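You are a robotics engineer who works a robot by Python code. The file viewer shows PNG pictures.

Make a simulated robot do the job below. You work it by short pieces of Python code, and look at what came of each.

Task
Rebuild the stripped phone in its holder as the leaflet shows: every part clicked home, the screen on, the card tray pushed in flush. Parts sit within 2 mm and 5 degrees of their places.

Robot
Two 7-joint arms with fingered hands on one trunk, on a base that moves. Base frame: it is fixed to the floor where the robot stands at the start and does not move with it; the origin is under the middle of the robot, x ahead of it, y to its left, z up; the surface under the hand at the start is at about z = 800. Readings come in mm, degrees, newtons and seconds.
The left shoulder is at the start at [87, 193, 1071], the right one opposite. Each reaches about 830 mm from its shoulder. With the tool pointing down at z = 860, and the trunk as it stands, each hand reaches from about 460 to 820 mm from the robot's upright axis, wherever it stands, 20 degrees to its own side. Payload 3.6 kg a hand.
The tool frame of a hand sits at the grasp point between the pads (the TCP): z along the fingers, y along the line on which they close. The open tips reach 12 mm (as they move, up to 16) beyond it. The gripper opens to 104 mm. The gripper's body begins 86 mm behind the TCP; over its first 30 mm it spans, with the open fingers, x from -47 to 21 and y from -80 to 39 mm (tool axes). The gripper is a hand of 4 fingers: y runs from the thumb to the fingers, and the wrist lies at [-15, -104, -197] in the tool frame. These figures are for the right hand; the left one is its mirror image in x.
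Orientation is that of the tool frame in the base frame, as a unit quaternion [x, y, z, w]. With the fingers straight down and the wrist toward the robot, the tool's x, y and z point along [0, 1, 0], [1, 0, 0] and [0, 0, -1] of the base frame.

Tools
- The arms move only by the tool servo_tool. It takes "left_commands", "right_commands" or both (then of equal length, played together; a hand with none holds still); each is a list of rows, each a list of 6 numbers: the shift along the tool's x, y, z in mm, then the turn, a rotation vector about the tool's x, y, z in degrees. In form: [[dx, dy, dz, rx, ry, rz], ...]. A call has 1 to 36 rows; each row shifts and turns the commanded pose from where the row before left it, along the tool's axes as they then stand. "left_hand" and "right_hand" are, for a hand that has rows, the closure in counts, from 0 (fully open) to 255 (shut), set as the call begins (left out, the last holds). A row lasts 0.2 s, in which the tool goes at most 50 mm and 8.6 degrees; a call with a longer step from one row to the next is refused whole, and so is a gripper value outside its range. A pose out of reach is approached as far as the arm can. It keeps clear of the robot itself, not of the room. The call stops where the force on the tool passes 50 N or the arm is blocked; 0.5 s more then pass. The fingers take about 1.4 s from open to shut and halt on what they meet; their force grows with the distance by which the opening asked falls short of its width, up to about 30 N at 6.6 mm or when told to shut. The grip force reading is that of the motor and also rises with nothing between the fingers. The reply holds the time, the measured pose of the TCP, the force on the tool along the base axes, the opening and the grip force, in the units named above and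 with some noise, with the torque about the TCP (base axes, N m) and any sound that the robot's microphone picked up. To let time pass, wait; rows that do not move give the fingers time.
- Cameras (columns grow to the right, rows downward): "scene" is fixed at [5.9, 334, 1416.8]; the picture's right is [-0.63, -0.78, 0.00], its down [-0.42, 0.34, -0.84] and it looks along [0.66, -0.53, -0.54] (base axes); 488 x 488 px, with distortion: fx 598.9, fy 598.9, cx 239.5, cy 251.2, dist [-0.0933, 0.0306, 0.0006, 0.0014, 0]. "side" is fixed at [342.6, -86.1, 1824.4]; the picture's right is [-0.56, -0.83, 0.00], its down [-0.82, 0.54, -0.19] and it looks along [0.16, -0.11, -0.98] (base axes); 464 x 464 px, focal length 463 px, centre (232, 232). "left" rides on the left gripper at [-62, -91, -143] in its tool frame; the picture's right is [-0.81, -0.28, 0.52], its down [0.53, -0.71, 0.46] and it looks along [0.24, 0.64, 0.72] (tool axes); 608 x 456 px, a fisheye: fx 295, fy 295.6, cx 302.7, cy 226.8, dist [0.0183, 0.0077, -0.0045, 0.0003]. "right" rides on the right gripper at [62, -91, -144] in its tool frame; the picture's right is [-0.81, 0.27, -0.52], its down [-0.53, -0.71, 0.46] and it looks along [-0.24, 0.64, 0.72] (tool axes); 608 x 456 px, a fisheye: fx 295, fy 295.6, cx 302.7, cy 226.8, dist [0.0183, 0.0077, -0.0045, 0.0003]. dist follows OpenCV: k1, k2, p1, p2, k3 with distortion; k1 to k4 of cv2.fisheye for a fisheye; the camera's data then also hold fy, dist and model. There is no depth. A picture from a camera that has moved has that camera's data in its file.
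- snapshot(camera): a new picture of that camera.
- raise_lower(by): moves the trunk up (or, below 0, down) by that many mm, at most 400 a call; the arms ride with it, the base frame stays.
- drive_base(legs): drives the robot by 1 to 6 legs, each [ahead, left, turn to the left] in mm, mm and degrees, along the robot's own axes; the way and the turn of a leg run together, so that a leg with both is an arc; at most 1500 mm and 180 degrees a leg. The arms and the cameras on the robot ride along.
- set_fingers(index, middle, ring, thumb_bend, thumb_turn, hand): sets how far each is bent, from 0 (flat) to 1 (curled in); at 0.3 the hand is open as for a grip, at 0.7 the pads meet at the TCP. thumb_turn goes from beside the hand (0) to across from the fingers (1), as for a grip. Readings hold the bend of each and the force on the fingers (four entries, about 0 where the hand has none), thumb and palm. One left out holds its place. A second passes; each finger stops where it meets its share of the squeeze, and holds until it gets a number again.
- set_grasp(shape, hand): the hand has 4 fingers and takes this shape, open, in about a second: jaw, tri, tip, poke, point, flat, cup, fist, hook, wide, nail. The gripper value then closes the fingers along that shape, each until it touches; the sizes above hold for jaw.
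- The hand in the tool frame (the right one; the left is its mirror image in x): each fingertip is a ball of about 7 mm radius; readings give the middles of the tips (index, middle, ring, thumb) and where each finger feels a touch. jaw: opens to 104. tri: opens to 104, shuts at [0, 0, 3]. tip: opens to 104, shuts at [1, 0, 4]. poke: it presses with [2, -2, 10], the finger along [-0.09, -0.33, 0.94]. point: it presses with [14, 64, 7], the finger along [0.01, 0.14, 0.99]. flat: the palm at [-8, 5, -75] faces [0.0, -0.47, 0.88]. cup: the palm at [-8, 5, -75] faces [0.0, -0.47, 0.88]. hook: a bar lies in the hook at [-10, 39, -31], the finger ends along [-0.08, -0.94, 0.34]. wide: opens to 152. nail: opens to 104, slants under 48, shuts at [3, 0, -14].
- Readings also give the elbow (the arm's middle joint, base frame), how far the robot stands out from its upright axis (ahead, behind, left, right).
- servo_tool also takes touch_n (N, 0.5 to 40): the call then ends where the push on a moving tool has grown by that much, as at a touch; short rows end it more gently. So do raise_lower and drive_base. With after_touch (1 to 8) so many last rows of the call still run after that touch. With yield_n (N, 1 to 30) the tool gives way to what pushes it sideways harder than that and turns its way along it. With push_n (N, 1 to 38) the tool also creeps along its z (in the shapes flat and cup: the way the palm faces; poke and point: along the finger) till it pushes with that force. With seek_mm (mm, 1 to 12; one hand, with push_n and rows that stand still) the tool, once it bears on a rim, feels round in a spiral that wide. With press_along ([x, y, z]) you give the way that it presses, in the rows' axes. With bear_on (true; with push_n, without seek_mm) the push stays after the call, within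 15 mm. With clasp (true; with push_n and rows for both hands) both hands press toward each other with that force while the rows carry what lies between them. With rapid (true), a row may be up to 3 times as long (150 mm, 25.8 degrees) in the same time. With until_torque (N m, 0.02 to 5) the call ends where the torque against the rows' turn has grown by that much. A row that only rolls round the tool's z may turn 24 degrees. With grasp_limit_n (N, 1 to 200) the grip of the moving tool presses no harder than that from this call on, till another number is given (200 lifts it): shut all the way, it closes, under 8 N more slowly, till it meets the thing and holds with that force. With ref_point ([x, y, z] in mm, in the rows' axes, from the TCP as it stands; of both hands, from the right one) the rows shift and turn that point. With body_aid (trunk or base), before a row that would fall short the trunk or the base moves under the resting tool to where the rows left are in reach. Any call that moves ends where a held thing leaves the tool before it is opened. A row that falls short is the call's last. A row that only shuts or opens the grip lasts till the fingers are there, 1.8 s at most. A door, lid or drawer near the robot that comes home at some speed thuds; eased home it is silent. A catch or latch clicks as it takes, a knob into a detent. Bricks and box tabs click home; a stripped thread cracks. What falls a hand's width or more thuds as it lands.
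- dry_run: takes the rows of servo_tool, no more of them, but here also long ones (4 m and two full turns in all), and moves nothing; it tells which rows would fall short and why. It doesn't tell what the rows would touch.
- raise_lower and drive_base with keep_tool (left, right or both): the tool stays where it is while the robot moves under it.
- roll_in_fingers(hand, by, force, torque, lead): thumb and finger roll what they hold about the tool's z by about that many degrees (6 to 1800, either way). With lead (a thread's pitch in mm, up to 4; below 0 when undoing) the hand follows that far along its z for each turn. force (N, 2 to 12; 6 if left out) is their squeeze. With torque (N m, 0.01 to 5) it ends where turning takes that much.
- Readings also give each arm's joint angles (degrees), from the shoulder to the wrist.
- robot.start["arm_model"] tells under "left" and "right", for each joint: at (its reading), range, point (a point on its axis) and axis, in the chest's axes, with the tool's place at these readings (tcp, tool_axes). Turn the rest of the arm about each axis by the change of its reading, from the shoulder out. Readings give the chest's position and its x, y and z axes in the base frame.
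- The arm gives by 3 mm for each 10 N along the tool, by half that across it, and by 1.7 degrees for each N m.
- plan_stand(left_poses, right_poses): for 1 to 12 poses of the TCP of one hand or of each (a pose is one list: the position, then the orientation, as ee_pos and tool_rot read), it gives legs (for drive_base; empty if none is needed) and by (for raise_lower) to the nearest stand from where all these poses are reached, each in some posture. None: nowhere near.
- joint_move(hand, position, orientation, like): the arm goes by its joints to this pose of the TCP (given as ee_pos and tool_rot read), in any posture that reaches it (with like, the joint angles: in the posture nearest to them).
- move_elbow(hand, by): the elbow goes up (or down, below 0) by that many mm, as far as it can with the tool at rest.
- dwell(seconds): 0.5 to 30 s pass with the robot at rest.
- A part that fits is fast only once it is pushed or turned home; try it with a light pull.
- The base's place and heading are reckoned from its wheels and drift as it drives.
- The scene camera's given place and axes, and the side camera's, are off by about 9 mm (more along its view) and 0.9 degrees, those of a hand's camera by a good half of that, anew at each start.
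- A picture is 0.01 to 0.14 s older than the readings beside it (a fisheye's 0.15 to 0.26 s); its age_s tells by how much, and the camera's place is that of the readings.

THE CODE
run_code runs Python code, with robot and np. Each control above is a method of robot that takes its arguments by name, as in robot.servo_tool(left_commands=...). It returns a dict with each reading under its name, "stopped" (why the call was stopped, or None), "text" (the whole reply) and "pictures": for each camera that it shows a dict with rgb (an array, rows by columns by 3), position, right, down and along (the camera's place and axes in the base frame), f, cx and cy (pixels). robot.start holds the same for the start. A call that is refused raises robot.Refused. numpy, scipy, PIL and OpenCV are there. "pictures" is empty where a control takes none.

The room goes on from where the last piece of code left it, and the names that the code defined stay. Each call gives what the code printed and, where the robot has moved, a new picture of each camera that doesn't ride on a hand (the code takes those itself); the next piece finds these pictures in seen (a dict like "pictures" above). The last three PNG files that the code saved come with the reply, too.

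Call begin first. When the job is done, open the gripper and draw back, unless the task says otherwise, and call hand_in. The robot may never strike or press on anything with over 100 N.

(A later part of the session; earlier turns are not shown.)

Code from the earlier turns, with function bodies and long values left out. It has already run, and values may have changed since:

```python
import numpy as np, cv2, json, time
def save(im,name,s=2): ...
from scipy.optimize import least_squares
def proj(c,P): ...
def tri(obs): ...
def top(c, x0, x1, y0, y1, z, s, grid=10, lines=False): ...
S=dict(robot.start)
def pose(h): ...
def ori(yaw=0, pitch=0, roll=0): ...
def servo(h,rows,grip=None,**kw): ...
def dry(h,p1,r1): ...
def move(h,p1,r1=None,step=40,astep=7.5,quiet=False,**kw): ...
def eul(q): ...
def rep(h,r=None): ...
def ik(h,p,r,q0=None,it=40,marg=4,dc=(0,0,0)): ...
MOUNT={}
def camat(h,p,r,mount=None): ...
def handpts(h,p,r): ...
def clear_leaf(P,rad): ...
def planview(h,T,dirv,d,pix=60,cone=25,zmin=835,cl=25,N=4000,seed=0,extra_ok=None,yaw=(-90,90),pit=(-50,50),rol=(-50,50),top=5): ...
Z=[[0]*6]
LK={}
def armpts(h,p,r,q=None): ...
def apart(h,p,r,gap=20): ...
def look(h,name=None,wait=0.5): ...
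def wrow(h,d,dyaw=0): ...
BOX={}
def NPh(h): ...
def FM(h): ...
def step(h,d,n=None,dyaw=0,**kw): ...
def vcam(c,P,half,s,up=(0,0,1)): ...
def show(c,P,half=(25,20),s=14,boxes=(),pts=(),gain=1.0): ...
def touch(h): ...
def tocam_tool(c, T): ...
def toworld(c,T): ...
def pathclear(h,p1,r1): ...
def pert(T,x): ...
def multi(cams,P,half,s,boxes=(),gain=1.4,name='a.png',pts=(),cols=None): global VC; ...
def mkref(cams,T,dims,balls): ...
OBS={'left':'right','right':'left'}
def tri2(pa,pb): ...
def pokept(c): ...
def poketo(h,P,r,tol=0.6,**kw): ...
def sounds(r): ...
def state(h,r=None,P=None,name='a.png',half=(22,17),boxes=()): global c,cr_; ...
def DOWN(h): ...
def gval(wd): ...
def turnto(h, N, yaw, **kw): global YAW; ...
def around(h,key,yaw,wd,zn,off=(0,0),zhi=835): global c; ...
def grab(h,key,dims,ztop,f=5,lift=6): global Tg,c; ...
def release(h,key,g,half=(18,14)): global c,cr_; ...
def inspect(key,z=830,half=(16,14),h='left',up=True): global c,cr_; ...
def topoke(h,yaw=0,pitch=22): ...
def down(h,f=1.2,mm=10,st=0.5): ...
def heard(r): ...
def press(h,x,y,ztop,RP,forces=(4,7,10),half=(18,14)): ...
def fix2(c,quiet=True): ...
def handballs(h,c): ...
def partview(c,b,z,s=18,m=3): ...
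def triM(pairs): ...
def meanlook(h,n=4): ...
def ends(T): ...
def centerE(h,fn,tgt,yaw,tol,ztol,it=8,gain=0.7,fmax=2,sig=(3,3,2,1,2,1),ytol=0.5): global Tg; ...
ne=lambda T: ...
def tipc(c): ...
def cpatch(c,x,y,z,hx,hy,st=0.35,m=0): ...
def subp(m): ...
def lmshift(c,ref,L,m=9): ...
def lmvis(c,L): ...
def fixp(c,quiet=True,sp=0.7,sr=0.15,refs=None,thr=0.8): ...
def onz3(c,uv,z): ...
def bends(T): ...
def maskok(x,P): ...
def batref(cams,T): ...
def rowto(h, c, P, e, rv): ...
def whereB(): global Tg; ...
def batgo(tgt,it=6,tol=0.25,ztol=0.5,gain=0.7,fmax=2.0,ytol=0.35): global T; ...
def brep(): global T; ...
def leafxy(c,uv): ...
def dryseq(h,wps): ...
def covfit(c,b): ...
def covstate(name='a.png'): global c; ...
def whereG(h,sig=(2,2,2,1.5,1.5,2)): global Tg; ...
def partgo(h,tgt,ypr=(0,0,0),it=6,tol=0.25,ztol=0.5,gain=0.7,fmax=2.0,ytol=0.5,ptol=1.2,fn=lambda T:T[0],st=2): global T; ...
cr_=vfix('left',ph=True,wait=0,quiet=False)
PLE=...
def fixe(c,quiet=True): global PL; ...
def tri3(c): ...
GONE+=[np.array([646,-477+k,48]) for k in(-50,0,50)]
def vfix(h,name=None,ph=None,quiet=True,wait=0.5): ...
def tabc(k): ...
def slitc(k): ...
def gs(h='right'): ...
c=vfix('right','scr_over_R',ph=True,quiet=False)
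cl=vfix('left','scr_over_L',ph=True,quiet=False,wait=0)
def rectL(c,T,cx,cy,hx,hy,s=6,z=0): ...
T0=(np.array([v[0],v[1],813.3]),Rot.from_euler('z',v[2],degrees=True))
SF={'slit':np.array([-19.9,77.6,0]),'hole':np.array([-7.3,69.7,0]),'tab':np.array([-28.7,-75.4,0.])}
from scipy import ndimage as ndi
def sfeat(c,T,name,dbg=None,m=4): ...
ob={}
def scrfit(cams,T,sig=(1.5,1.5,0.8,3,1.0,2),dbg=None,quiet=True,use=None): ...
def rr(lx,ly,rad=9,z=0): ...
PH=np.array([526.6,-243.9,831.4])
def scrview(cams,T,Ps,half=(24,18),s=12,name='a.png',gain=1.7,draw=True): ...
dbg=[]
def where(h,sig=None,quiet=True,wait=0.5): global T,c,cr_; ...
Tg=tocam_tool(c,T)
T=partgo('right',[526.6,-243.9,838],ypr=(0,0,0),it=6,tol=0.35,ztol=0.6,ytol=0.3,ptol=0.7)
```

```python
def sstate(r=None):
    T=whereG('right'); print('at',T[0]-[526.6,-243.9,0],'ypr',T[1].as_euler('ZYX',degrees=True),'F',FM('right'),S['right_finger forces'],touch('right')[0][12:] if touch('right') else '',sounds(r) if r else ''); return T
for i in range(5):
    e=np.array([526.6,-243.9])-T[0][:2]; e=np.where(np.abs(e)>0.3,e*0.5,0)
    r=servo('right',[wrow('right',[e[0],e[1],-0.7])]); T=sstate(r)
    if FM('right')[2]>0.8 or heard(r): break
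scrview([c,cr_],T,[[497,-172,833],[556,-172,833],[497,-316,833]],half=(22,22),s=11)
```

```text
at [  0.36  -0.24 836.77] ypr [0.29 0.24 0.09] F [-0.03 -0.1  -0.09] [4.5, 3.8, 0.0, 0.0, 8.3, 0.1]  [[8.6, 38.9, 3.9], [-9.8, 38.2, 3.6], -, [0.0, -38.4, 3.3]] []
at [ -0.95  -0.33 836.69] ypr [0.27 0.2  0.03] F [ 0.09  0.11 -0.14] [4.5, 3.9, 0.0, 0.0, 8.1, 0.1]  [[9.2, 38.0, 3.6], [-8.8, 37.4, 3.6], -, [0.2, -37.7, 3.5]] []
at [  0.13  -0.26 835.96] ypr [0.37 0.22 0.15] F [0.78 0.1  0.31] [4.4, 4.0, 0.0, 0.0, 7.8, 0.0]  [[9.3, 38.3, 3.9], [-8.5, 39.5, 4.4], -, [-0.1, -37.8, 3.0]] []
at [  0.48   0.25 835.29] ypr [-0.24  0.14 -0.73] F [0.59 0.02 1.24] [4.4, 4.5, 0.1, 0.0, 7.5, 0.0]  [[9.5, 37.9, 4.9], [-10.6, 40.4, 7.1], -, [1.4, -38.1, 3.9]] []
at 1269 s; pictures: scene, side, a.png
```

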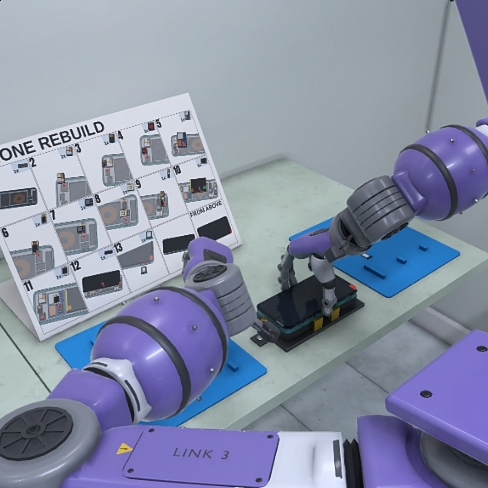

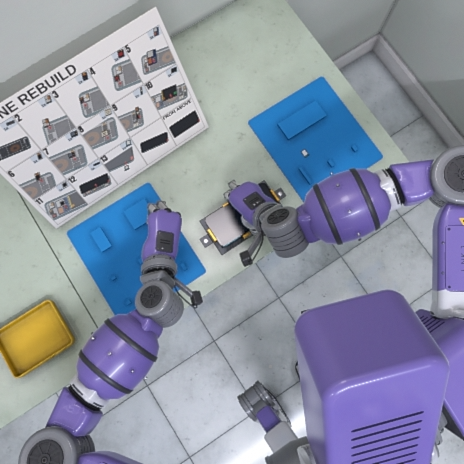

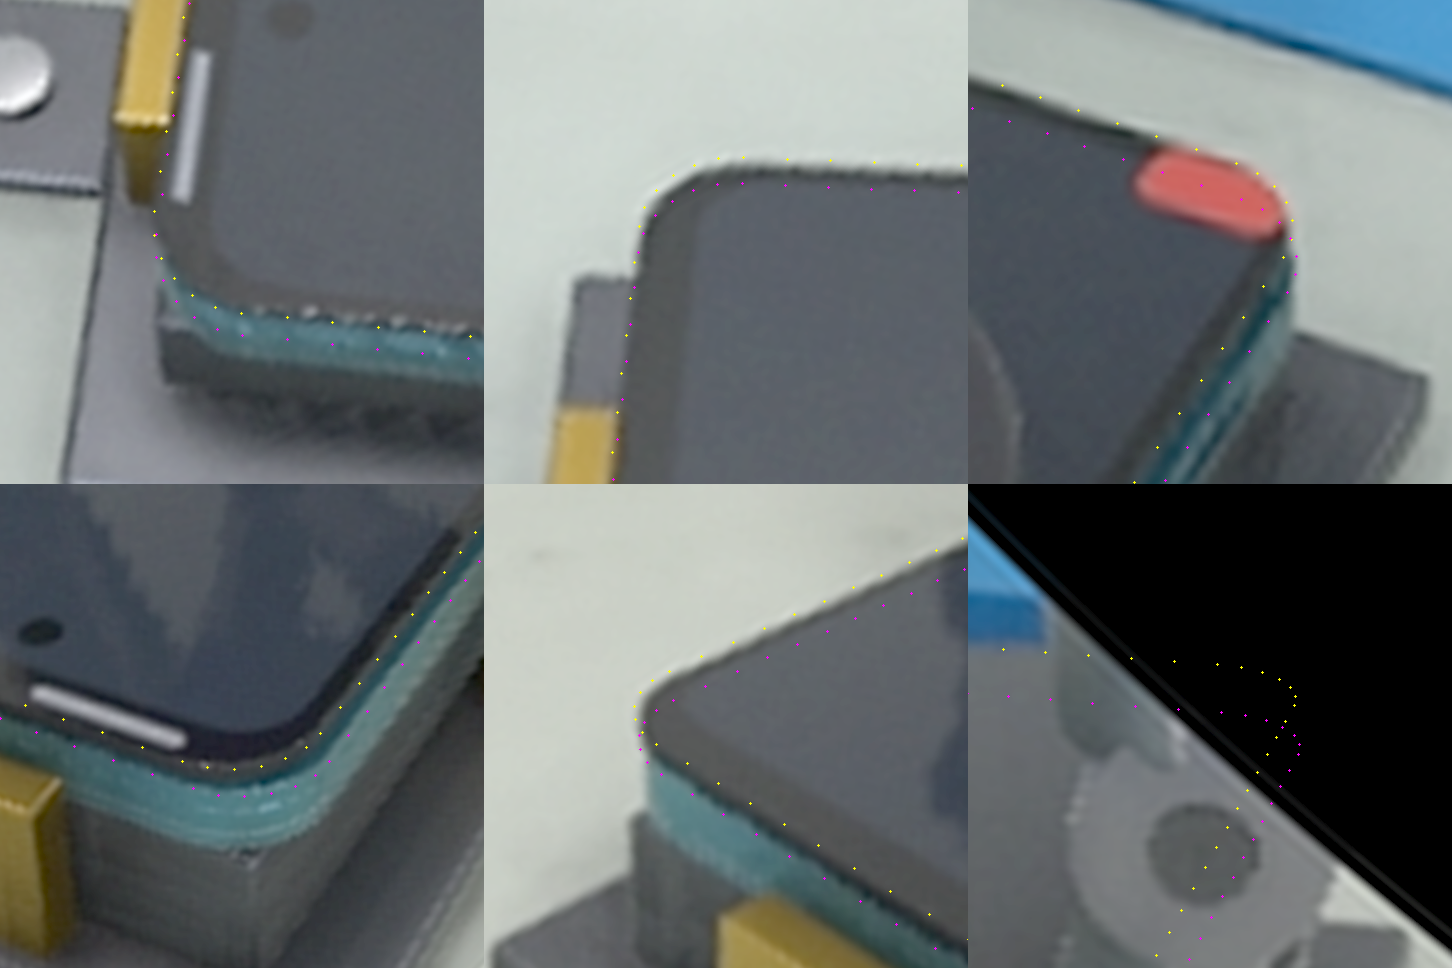

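```python
for i in range(3):
    e=np.array([526.5,-243.9])-T[0][:2]; e=np.where(np.abs(e)>0.3,e*0.6,0)
    r=servo('right',[wrow('right',[e[0],e[1],-0.6])]); T=sstate(r)
    if FM('right')[2]>3 or heard(r): break
scrview([c,cr_],T,[[497,-172,833],[556,-172,833],[497,-316,833]],half=(22,22),s=11)
```

```text
at [  0.27  -0.23 835.17] ypr [ 0.32  0.1  -0.32] F [1.54 1.33 2.16] [5.1, 5.3, 0.1, 0.0, 7.5, 0.0]  [[9.6, 37.8, 3.5], [-10.7, 41.4, 9.2], -, [1.2, -37.6, 4.2]] []
at [  0.21  -0.05 834.81] ypr [ 0.47 -0.14 -0.41] F [1.95 0.24 4.03] [5.1, 6.0, 0.0, 0.1, 7.3, 0.0]  [[8.9, 38.4, 4.1], [-10.8, 41.4, 10.1], -, [1.0, -37.6, 4.9]] []
at 1271 s; pictures: scene, side, a.png
```

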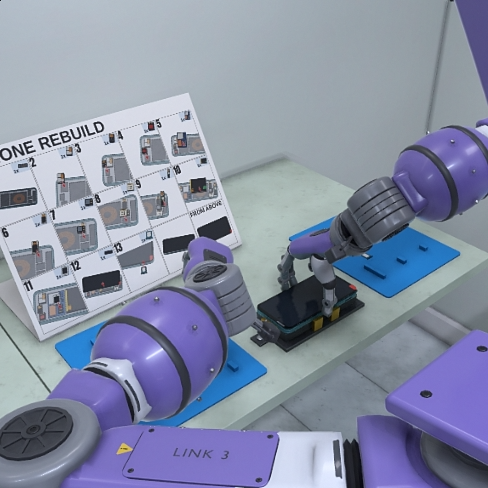

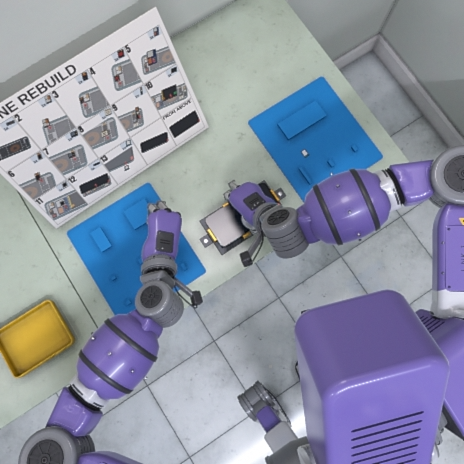

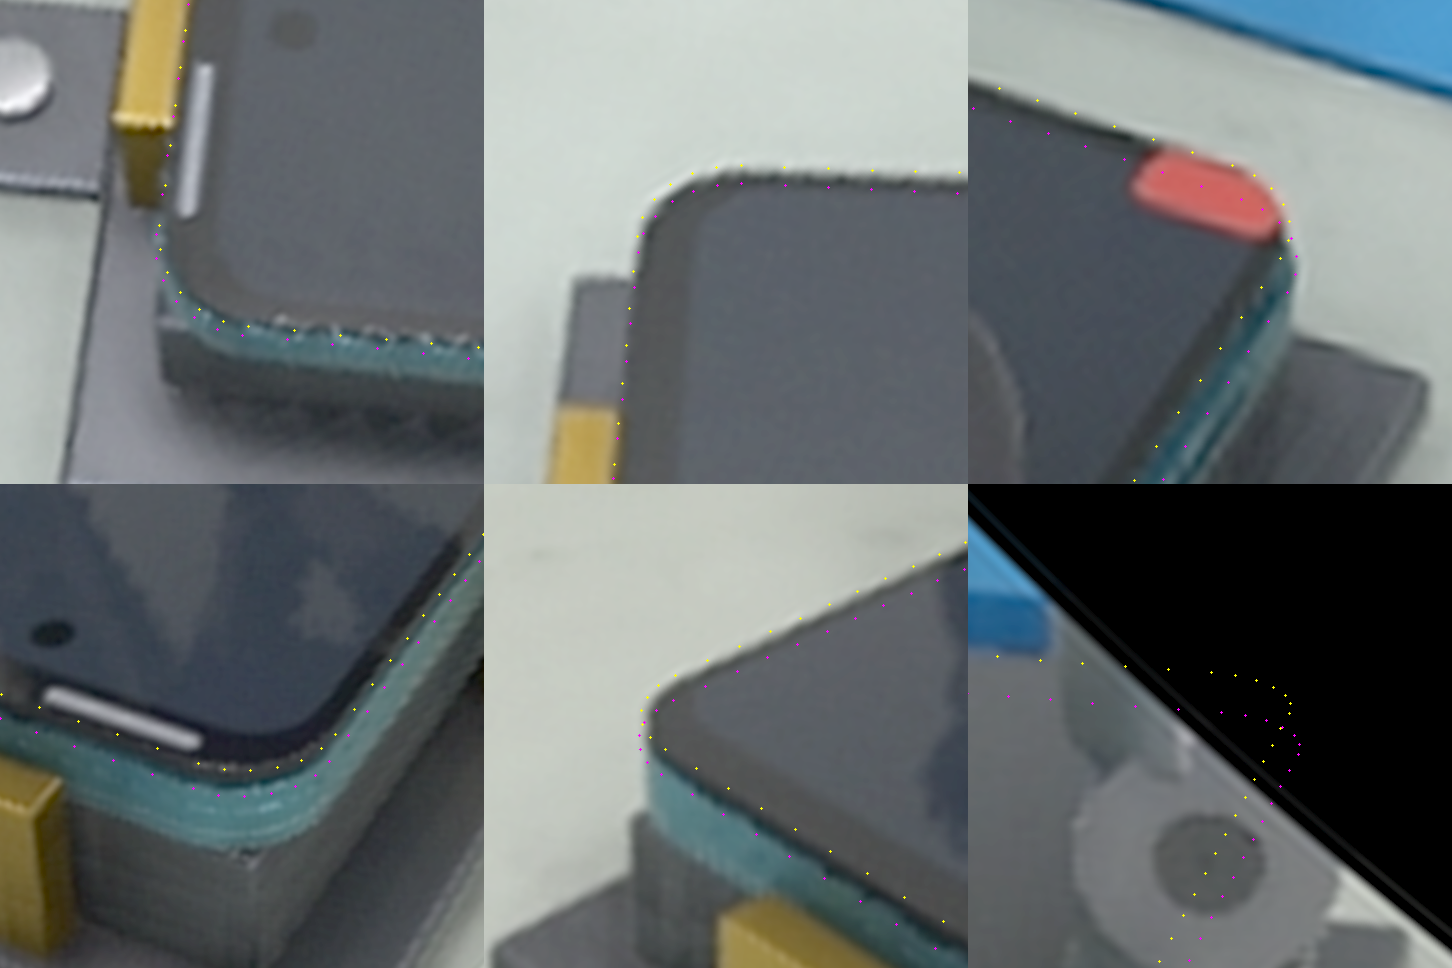

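```python
r=servo('right',[wrow('right',[0,0,0.2],-0.3)]); T=sstate(r)
a=T[1].as_euler('ZYX',degrees=True)
if np.abs(T[0][:2]-[526.6,-243.9]).max()<0.6 and abs(a[0])<0.55:
    r=servo('right',Z*4,grip=52); rep('right',r); T=sstate(r)
scrview([c,cr_],T,[[497,-172,833],[556,-172,833],[497,-316,833]],half=(22,22),s=11)
```

```text
at [  0.36   0.09 834.83] ypr [ 0.17  0.07 -0.05] F [1.81 0.18 2.87] [4.9, 5.2, 0.0, 0.0, 7.6, 0.0]  [[9.5, 37.7, 4.5], [-11.6, 41.1, 9.5], -, [-0.4, -37.6, 4.0]] []
right t 1273.5 p [ 528.5 -242.6  836.8] ypr [-0.7  0.1 -0.4] F [0.1, -0.9, 0.5] w 82.8 g 0.0 stop None ["right joints allow a turn about the tool's z of: [30.0, -120.0]"]
at [ -0.34   0.05 833.17] ypr [-0.08  0.04  0.26] F [-0.07 -0.42  0.21] [0.0, 0.1, 0.0, 0.0, 0.0, 0.0]  []
at 1274 s; pictures: scene, side, a.png
```

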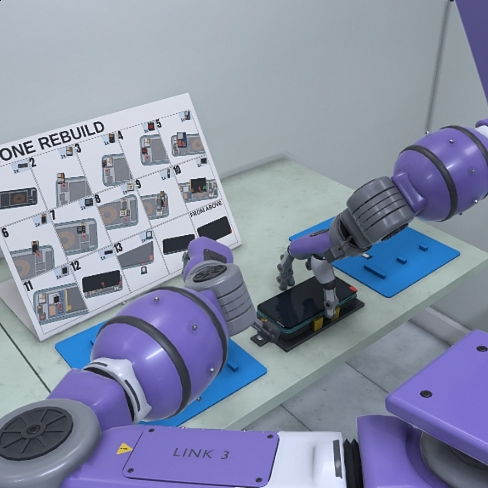

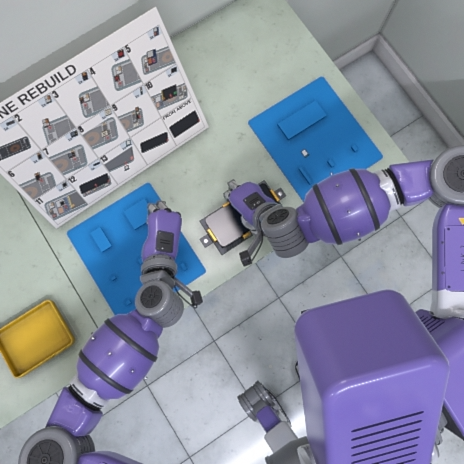

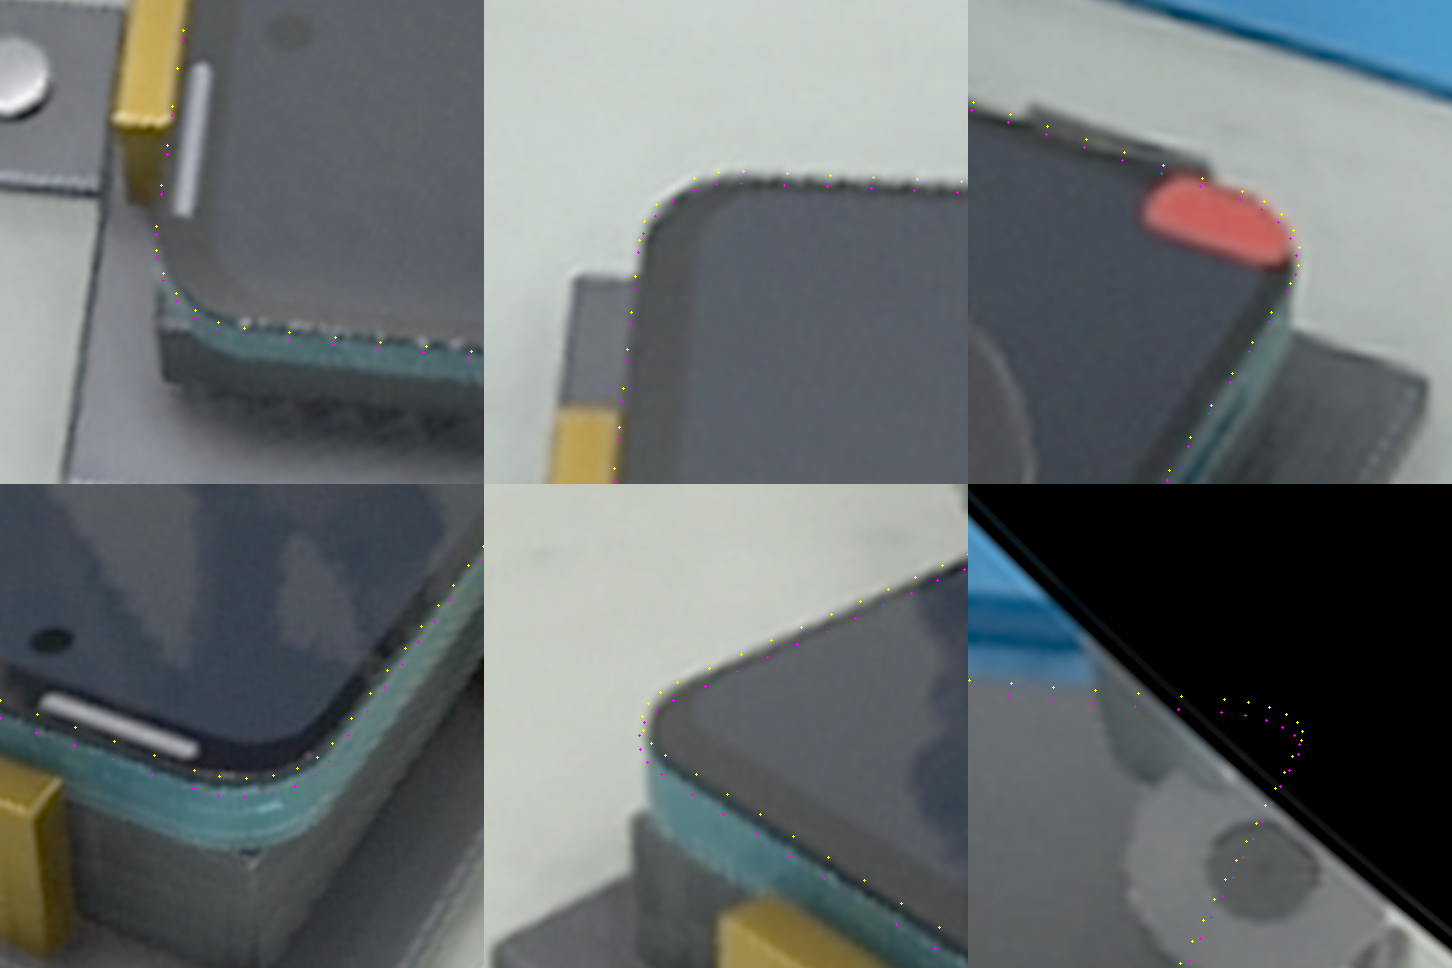

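```python
Tscr=T
r=step('right',[0,0,18],n=4); print(S['right_finger forces'])
r=step('right',[0,0,15]); 
RP=topoke('right',0,22); rep('right')
t=np.array(S['right_fingertips'][0])
print(dryseq('right',[(np.array([526.6,-243.9,845])-RP.apply(t),RP)]))
poketo('right',[526.6,-243.9,838.5],RP,tol=0.8)
print(S['right_joint angles'])
r=down('right',1.5); state('right',r); ok=heard(r)
for f in (4,7):
    if ok: break
    r=servo('right',Z*5,push_n=f,press_along=DOWN('right')); state('right',r); ok=heard(r)
print('ok',ok)
T=scrfit([c,cr_],Tscr,quiet=False,use={'right':('slit','hole'),'left':('slit','hole')})
save(c['rgb'],'b.png',2)
scrview([c,cr_],T,[[497,-172,833],[556,-172,833],[497,-316,833]],half=(22,22),s=11)
```

```text
[0.0, 0.0, 0.0, 0.0, 0.1, 0.0]
right t 1279.0 p [ 525.2 -242.   889.6] ypr [-0.7  0.1 -0.4] F [-0.5, 0.4, 0.1] w 0.0 g 0.1 stop None 
every row is in reach
right fingertips at the last pose, as now bent (base frame): [[529.0, -244.0, 845.0], [506.0, -255.0, 890.0], [499.0, -271.0, 896.0], [509.0, -240.0, 883.0]]
align right 2 at [ 526.77 -244.62  838.8 ] err [-0.17  0.72 -0.3 ] ypr [-0.17 21.93  0.14] F [-0.26  0.06 -0.08]
[-48.8, 135.5, 63.2, 134.1, 18.2, -80.8, 107.0]
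tip [ 525.62 -245.1   831.7 ] F [ 0.73 -0.22  0.84] [1.0, 0.1, 0.0, 0.0, 0.0, 0.0] ['right_touch: [[2.4, -2.6, 7.7], -, -, -]'] ['heard: snap', "stopped in row 15 (right hand): the force on the tool changed by as much as was asked; the commanded pose now lies on the row's line, as far along as the tool got"]
ok ['heard: snap']
scr [ 526.24 -243.75  833.2 ] ypr [-0.42  0.03  0.7 ] res [-1.9  1.4 -1.   0.9 -2.9 -0.4 -1.3 -0.1 -0.   0.1  0.   0.1 -0.  -0.2]
at 1286 s; pictures: scene, side, b.png, a.png
```

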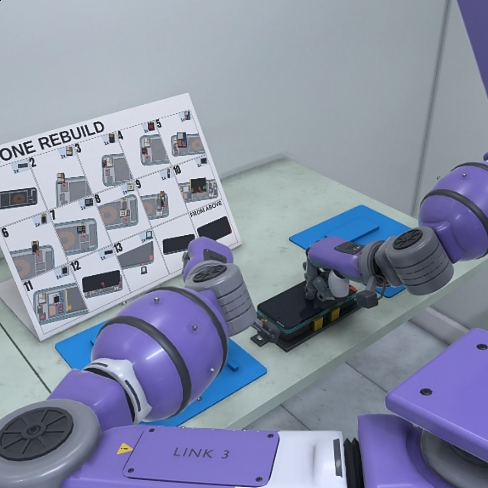

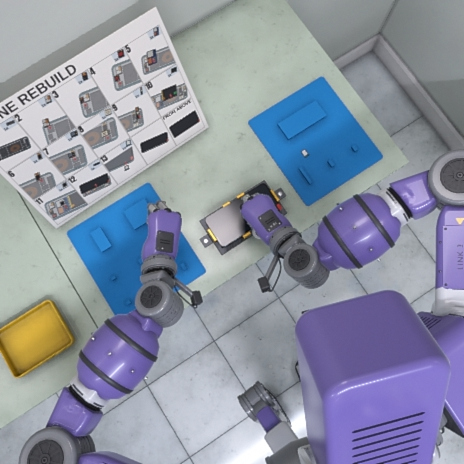

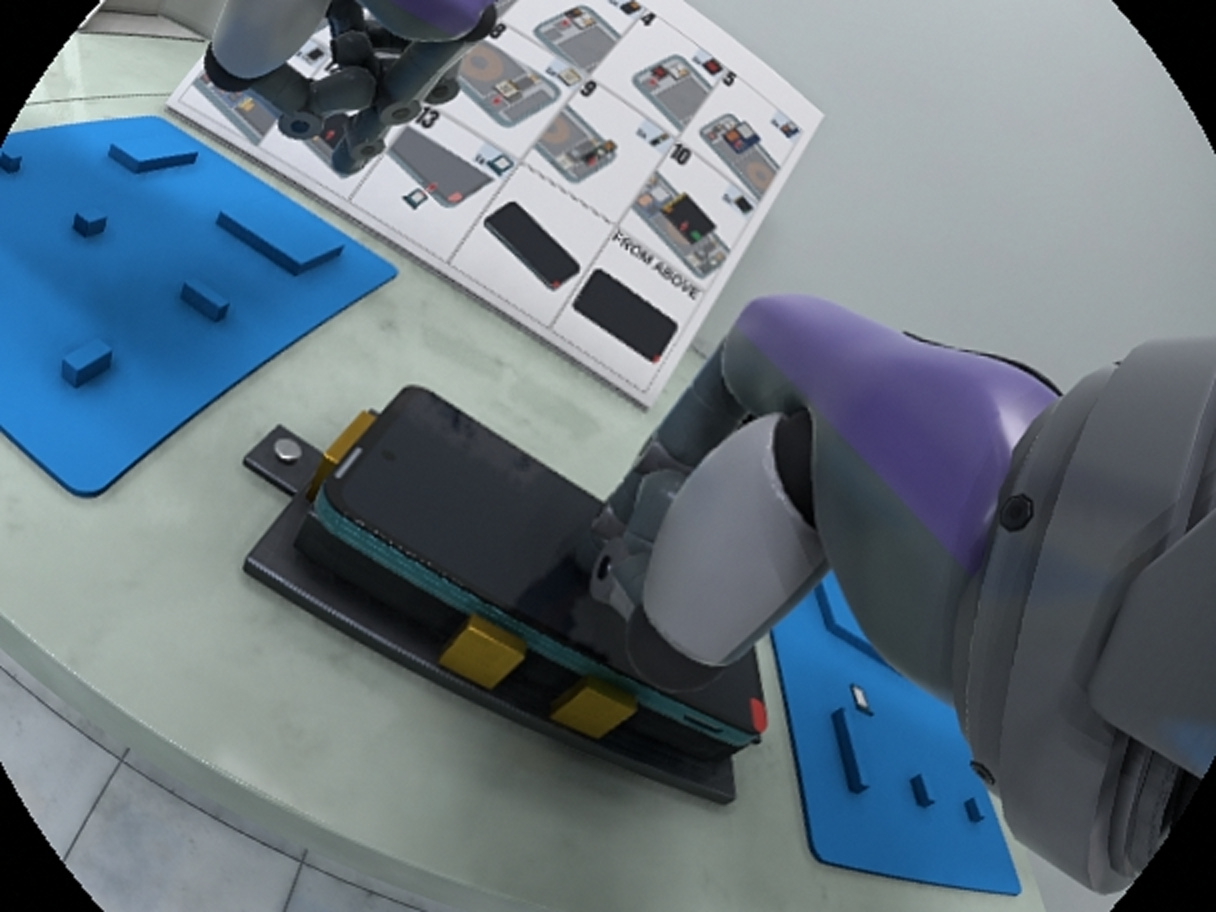

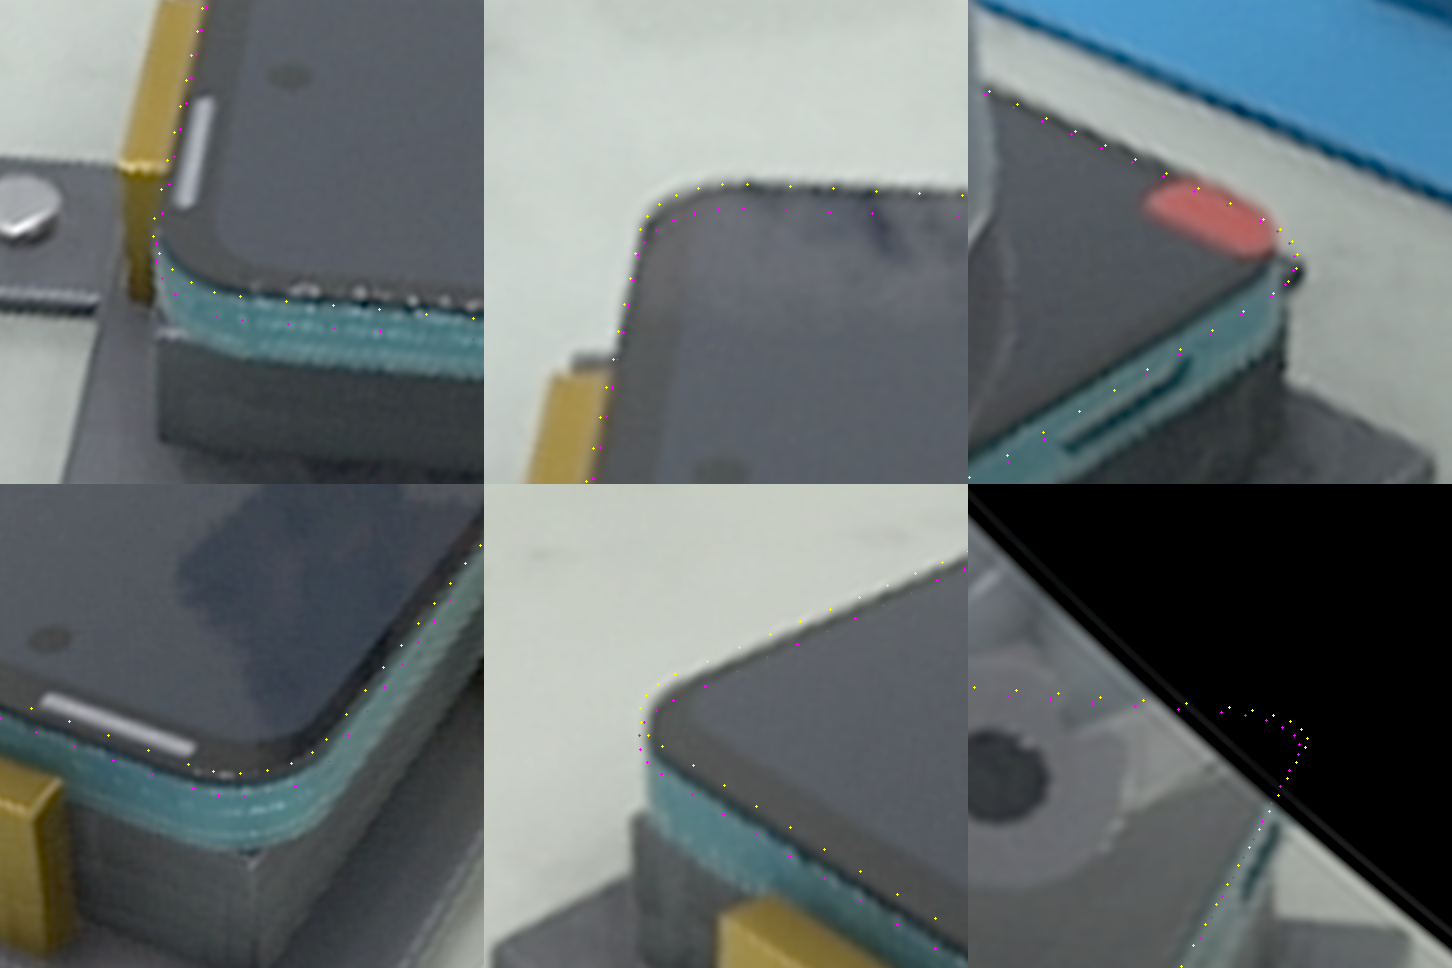

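```python
step('right',[0,0,30])
BOX.pop('scr',None)
print(PLE.keys() if isinstance(PLE,dict) else PLE, BOX, GONE)
```

```text
dict_keys(['tabL', 'clampL', 'clampN1', 'baseNL', 'baseNR', 'baseFL', 'clampN2']) {'tray': array([ 575.8, -448. ,    0. ,   19.5,   15. ,  803.3,  806. ])} [array([597.59,  23.92,  18.  ]), array([509.01, -59.09,  14.  ]), array([496.54, -52.52,  14.  ]), array([582.99,  78.12,  13.  ]), array([574, -71,  38]), array([519.25,  67.76,  18.  ]), array([679.9,  14.3,  16. ]), array([599.49,   5.19,  16.  ]), array([532.2, -22. ,  17. ]), array([ 529.5, -416.7,   30. ]), array([659, -51,  48]), array([ 554.6, -528.2,   20. ]), array([ 646, -527,   48]), array([ 646, -477,   48]), array([ 646, -427,   48])]
at 1288 s; pictures: scene, side
```

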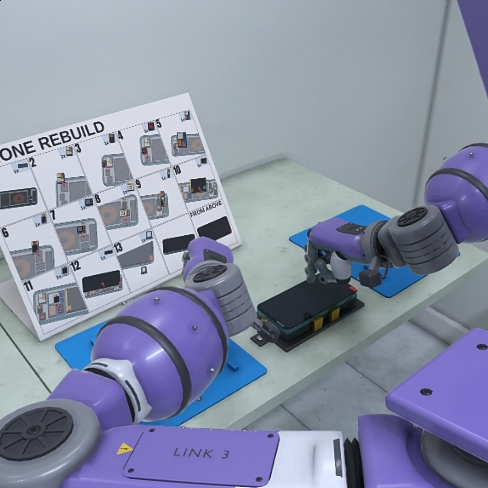

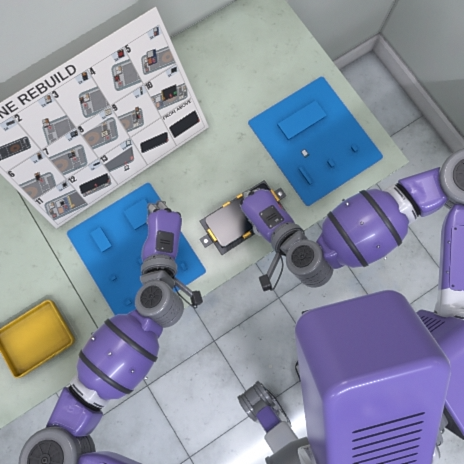

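```python
R90=ori(90,0.5,3)
tcp=lambda N,r,h='right':np.array(N,float)-r.apply(NPh(h))
print(dryseq('right',[(tcp([571,-448,860],ori(0)),ori(0)),(tcp([571,-448,840],R90),R90),(tcp([571,-448,803],R90),R90),(tcp([571,-448,845],R90),R90),(tcp([470,-360,845],R90),R90),(tcp([465,-298,827],R90),R90),(tcp([482,-298,827],R90),R90)]))
print(ik('right',tcp([482,-298,827],R90),R90)[:2], ik('right',tcp([571,-448,803],R90),R90)[:2])
print('tray top'); V1=planview('right',[575,-448,804],[0,0,-1],85,pix=40,cone=25,zmin=822,top=3,pit=(-30,80),rol=(-60,60))
print('tray side'); V2=planview('right',[575,-448,804],[0.3,1,-0.7],95,pix=40,cone=25,zmin=835,top=3,pit=(-30,80),rol=(-60,60),yaw=(-30,120))
print('slot L'); V3=planview('left',[488,-298,827],[1,-0.8,-0.45],125,pix=30,cone=30,zmin=845,top=5,pit=(-30,90),rol=(-70,70),N=12000,extra_ok=apart('right',tcp([470,-298,827],R90),R90,15))
```

```text
every row is in reach
right fingertips at the last pose, as now bent (base frame): [[482.0, -296.0, 817.0], [496.0, -300.0, 866.0], [512.0, -304.0, 873.0], [481.0, -300.0, 861.0]]
(array([-57.42, 123.24,  81.33,  98.74, -58.68,  59.49, 121.45]), True) (array([-47.39, 136.78,  47.72,  51.12, -21.23,  74.5 ,  77.19]), True)
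tray top
tray side
slot L
[ 574.7  -213.37  909.28] [-56.  40.  54.] [552. 144.] 7 [100.  18. -92. 114. -26. -80.  51.]
[ 599.45 -208.29  904.95] [-64.  28.  61.] [513.  37.] 18 [107.  20. -95. 111. -16. -72.  42.]
[ 572.11 -186.75  915.13] [-44.  25.  59.] [549.  63.] 16 [ 110.   11.  -96.  111.   -9. -100.   43.]
[ 563.1  -179.86  895.09] [-34.  26.  49.] [546.  96.] 19 [ 107.   10.  -93.  110.   -5. -104.   49.]
at 1288 s; pictures: scene, side
```

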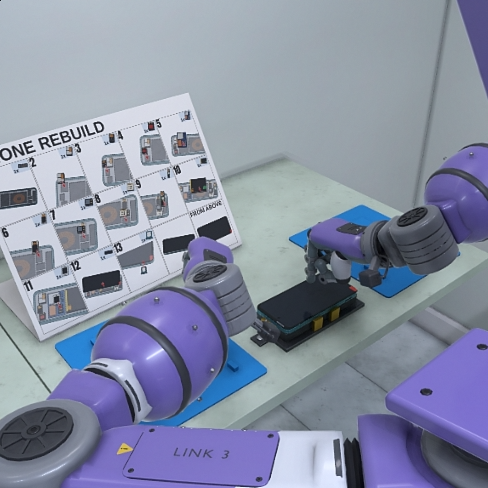

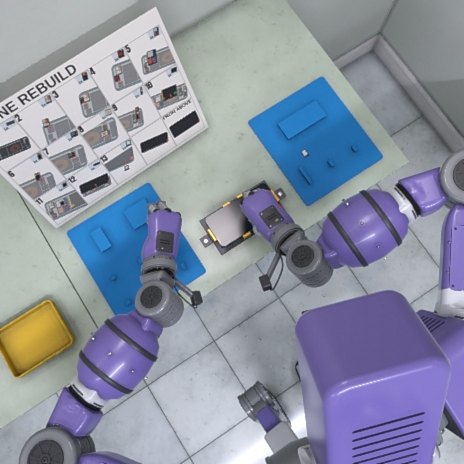

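```python
def camof(h,p,r): return p+r.apply(MOUNT[h][0])
for d in(100,120):
    print('tray top',d); V1=planview('right',[575,-448,804],[0,0,-1],d,pix=25,cone=25,zmin=822,top=3,pit=(-30,90),rol=(-70,70),N=8000)
print('tray side'); V2=planview('right',[575,-448,804],[0.2,1,-0.55],120,pix=25,cone=25,zmin=835,top=3,pit=(-30,90),rol=(-70,70),yaw=(-30,140),N=8000)
print('slot R'); V4=planview('right',[488,-298,827],[1,0,-0.3],105,pix=30,cone=20,zmin=842,top=3,pit=(-30,90),rol=(-70,70),yaw=(-60,100),N=8000)
print('slot L'); V3=planview('left',[488,-298,827],[1,-0.2,-0.3],125,pix=25,cone=25,zmin=842,top=6,pit=(-30,100),rol=(-90,90),N=20000,extra_ok=apart('right',tcp([470,-298,827],R90),R90,15))
for p,r in V3: print(camof('left',p,r))
```

```text
tray top 100
[ 586.56 -588.53  854.5 ] [-25.  -5. -55.] [ 45. 174.] 25 [-41. 139.  47.  80.  52. -87.  51.]
[ 496.6  -576.85  852.76] [-53. -14. -59.] [77. 73.] 22 [ -43.  140.   49.   75.   71. -106.   56.]
tray top 120
[ 698.67 -515.35  851.04] [ 29.  11. -34.] [ 28. 257.] 19 [-35. 127.  43.  85.  33. -22.  46.]
[ 654.78 -555.12  849.76] [  2.   5. -39.] [ 47. 260.] 20 [-38. 129.  49.  89.  39. -57.  51.]
[ 617.5  -575.4   856.23] [-30.  21. -28.] [ 58. 380.] 22 [-43. 127.  55.  94.  32. -81.  84.]
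tray side
[ 670.6  -415.7   897.78] [ 90.  43. -44.] [ 55. 297.] 20 [-54. 125.  55.  61.  37.  59.  26.]
[ 690.41 -417.21  871.68] [102.  18. -58.] [124. 109.] 3 [-55. 128.  59.  56.  19.  56.  13.]
[ 678.09 -403.29  874.68] [ 98.  17. -52.] [ 88. 182.] 17 [-60. 122.  76.  67.  -2.  45.  30.]
slot R
[ 570.89 -353.7   899.89] [ 37.  43. -47.] [102. 276.] 10 [-43. 123.  43. 131. -29. -79.  90.]
[ 575.08 -331.74  898.23] [ 46.  37. -53.] [122. 278.] 8 [-41. 125.  41. 131. -28. -74.  84.]
[ 569.25 -353.65  902.26] [ 37.  35. -54.] [102. 256.] 12 [-40. 129.  41. 133. -19. -86.  82.]
slot L
at 1288 s; pictures: none, as the robot has not moved
```

```python
p,r=V4[0]; print(camof('right',p,r),pathclear('right',p,r))
p0,r0=pose('right')
move('right',p0+[0,-20,30],r0,quiet=True)
print(pathclear('right',p,r))
move('right',p,r)
c=look('right','slot_R1')
save(c['rgb'],'b.png',2)
multi([c],[488.6,-298,827],(22,12),28,gain=1.7)
```

```text
[ 394.01 -298.04  873.8 ] (83, (187, 839), 'every row is in reach')
(102, (189, 848), 'every row is in reach')
right t 1289.9 p [ 570.2 -353.   899.4] ypr [ 36.8  43.1 -47.3] F [0.2, -0.3, 0.0] w 0.0 g 0.0 stop None ["right joints allow a turn about the tool's z of: [50.0, -80.0]"]
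at 1290 s; pictures: scene, side, b.png, a.png
```

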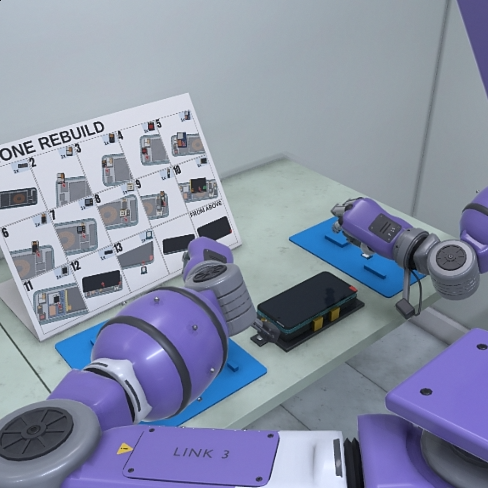

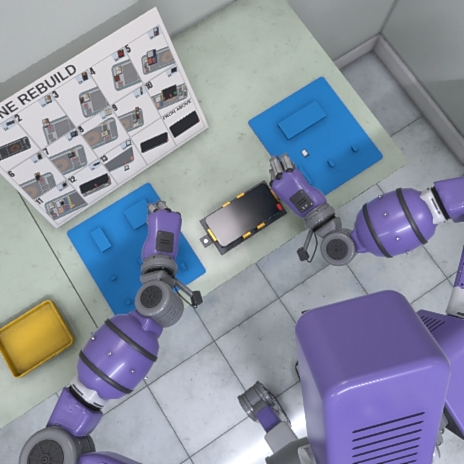

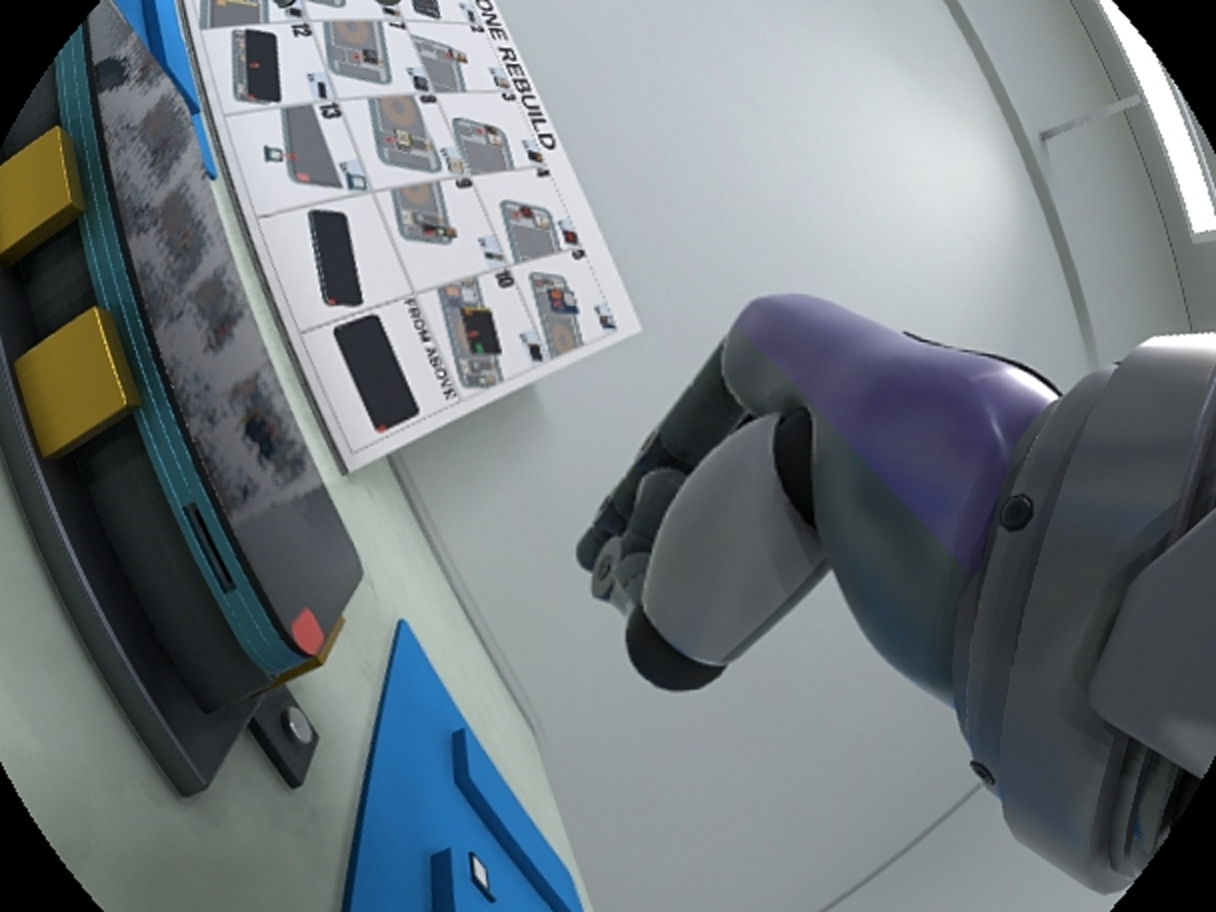

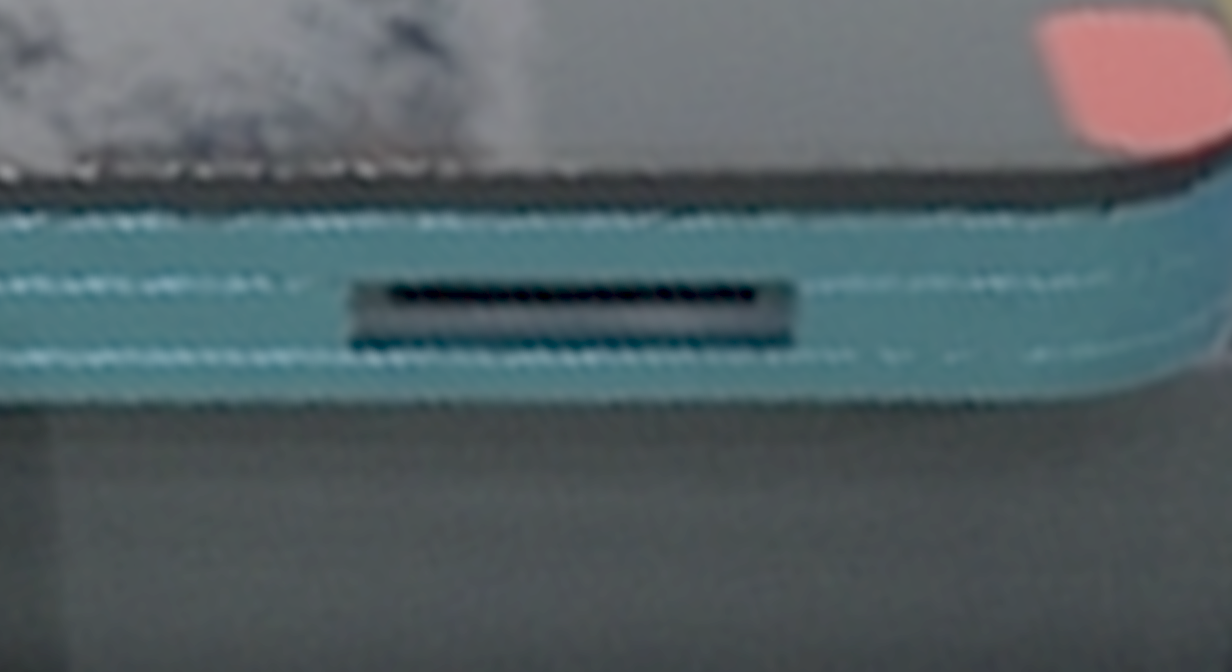

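```python
def clearbox(P,rad,lo,hi):
    d=np.maximum(np.maximum(np.array(lo)-P,P-np.array(hi)),0); return (np.linalg.norm(d,axis=1)-rad).min()
def clr(h,p,r):
    P,rad=armpts(h,np.array(p,float),r)
    return dict(table=round(clearbox(P,rad,[400,-700,700],[1000,700,811.5])),phone=round(clearbox(P,rad,[482,-331,800],[571,-157,833.5])),leaf=round(clear_leaf(P,rad)))
p,r=pose('right'); p1=p+[0,0,-30]; print(clr('right',p1,r),dry('right',p1,r).split('\n')[0],proj(camat('right',p1,r),np.array([488.6,-298,827])))
P,rad=handpts('right',p1,r); i=(P[:,2]-rad).argmin(); print(P[i],rad[i])
if clr('right',p1,r)['table']>5:
    move('right',p1,r,step=10,touch_n=4)
    c=look('right','slot_R2'); print(c['position'])
    save(np.vstack([show(k,[488.6,-297,827],(16,6),40,gain=1.9) for k in(LK['slot_R1'],c)]),'a.png',1)
```

```text
{'table': 6, 'phone': 22, 'leaf': 174} every row is in reach [183.28 237.42]
[ 536.5  -379.54  827.33] 10.0
right t 1292.1 p [ 570.4 -351.1  871.1] ypr [ 36.8  43.3 -47.1] F [-0.9, 0.1, -0.3] w 0.0 g 0.1 stop None ["right joints allow a turn about the tool's z of: [40.0, -90.0]"]
[ 393.47 -295.77  844.37]
at 1293 s; pictures: scene, side, a.png
```

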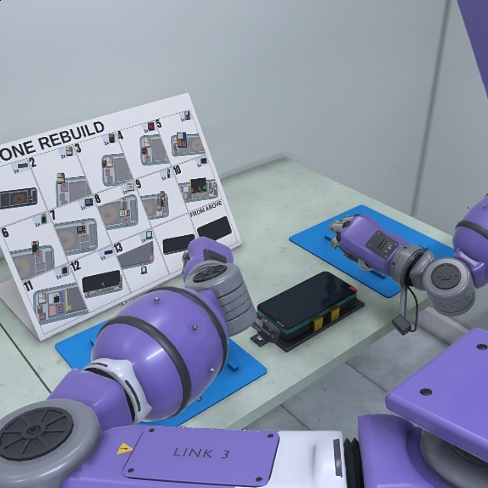

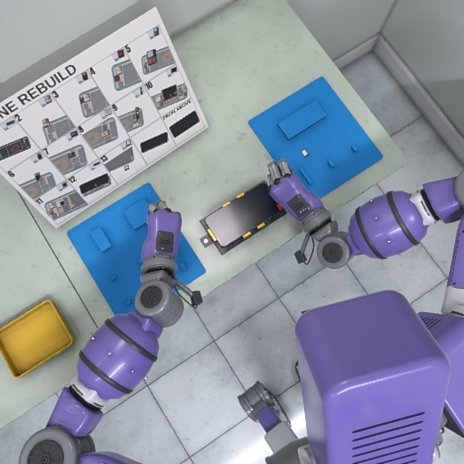

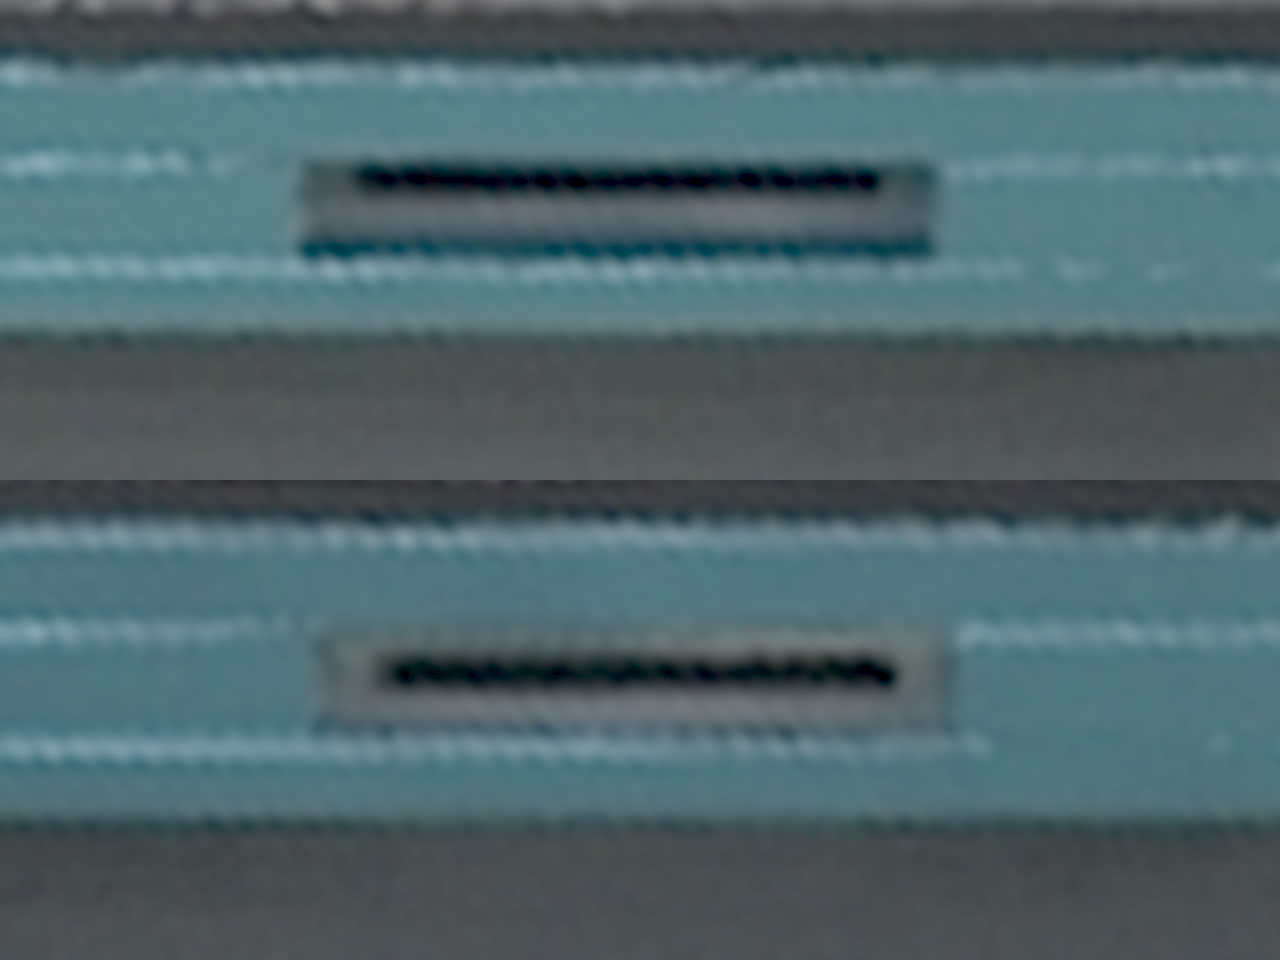

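```python
step('right',[0,0,55])
p,r=V1[0]; print(p,eul(r),pathclear('right',p,r),clr('right',p,r),camof('right',p,r))
move('right',p+[0,0,40],r,quiet=True); move('right',p,r,step=15)
c=vfix('right','tray_top',ph=False,quiet=False); print(c['position'])
p,r=V2[1]; print(p,eul(r),pathclear('right',p,r),clr('right',p,r),camof('right',p,r))
save(top(c,560,592,-462,-434,804.5,36,grid=5) ,'a.png',1)
```

```text
[ 698.67 -515.35  851.04] [ 28.76  11.38 -34.11] (151, (152, 828), 'every row is in reach') {'table': 16, 'phone': 117, 'leaf': 166} [ 535.45 -451.77  917.23]
right t 1296.6 p [ 699.2 -516.8  852. ] ypr [ 28.5  11.4 -34.5] F [-0.5, 0.0, 0.0] w 0.0 g 0.1 stop None ["right joints allow a turn about the tool's z of: [110.0, -70.0]"]
fixg failed 5
[ 535.54 -451.58  917.64]
[ 690.41 -417.21  871.68] [102.32  17.99 -57.77] (202, (117, 829), 'every row is in reach') {'table': 27, 'phone': 93, 'leaf': 118} [ 557.55 -549.07  866.29]
at 1297 s; pictures: scene, side, a.png
```

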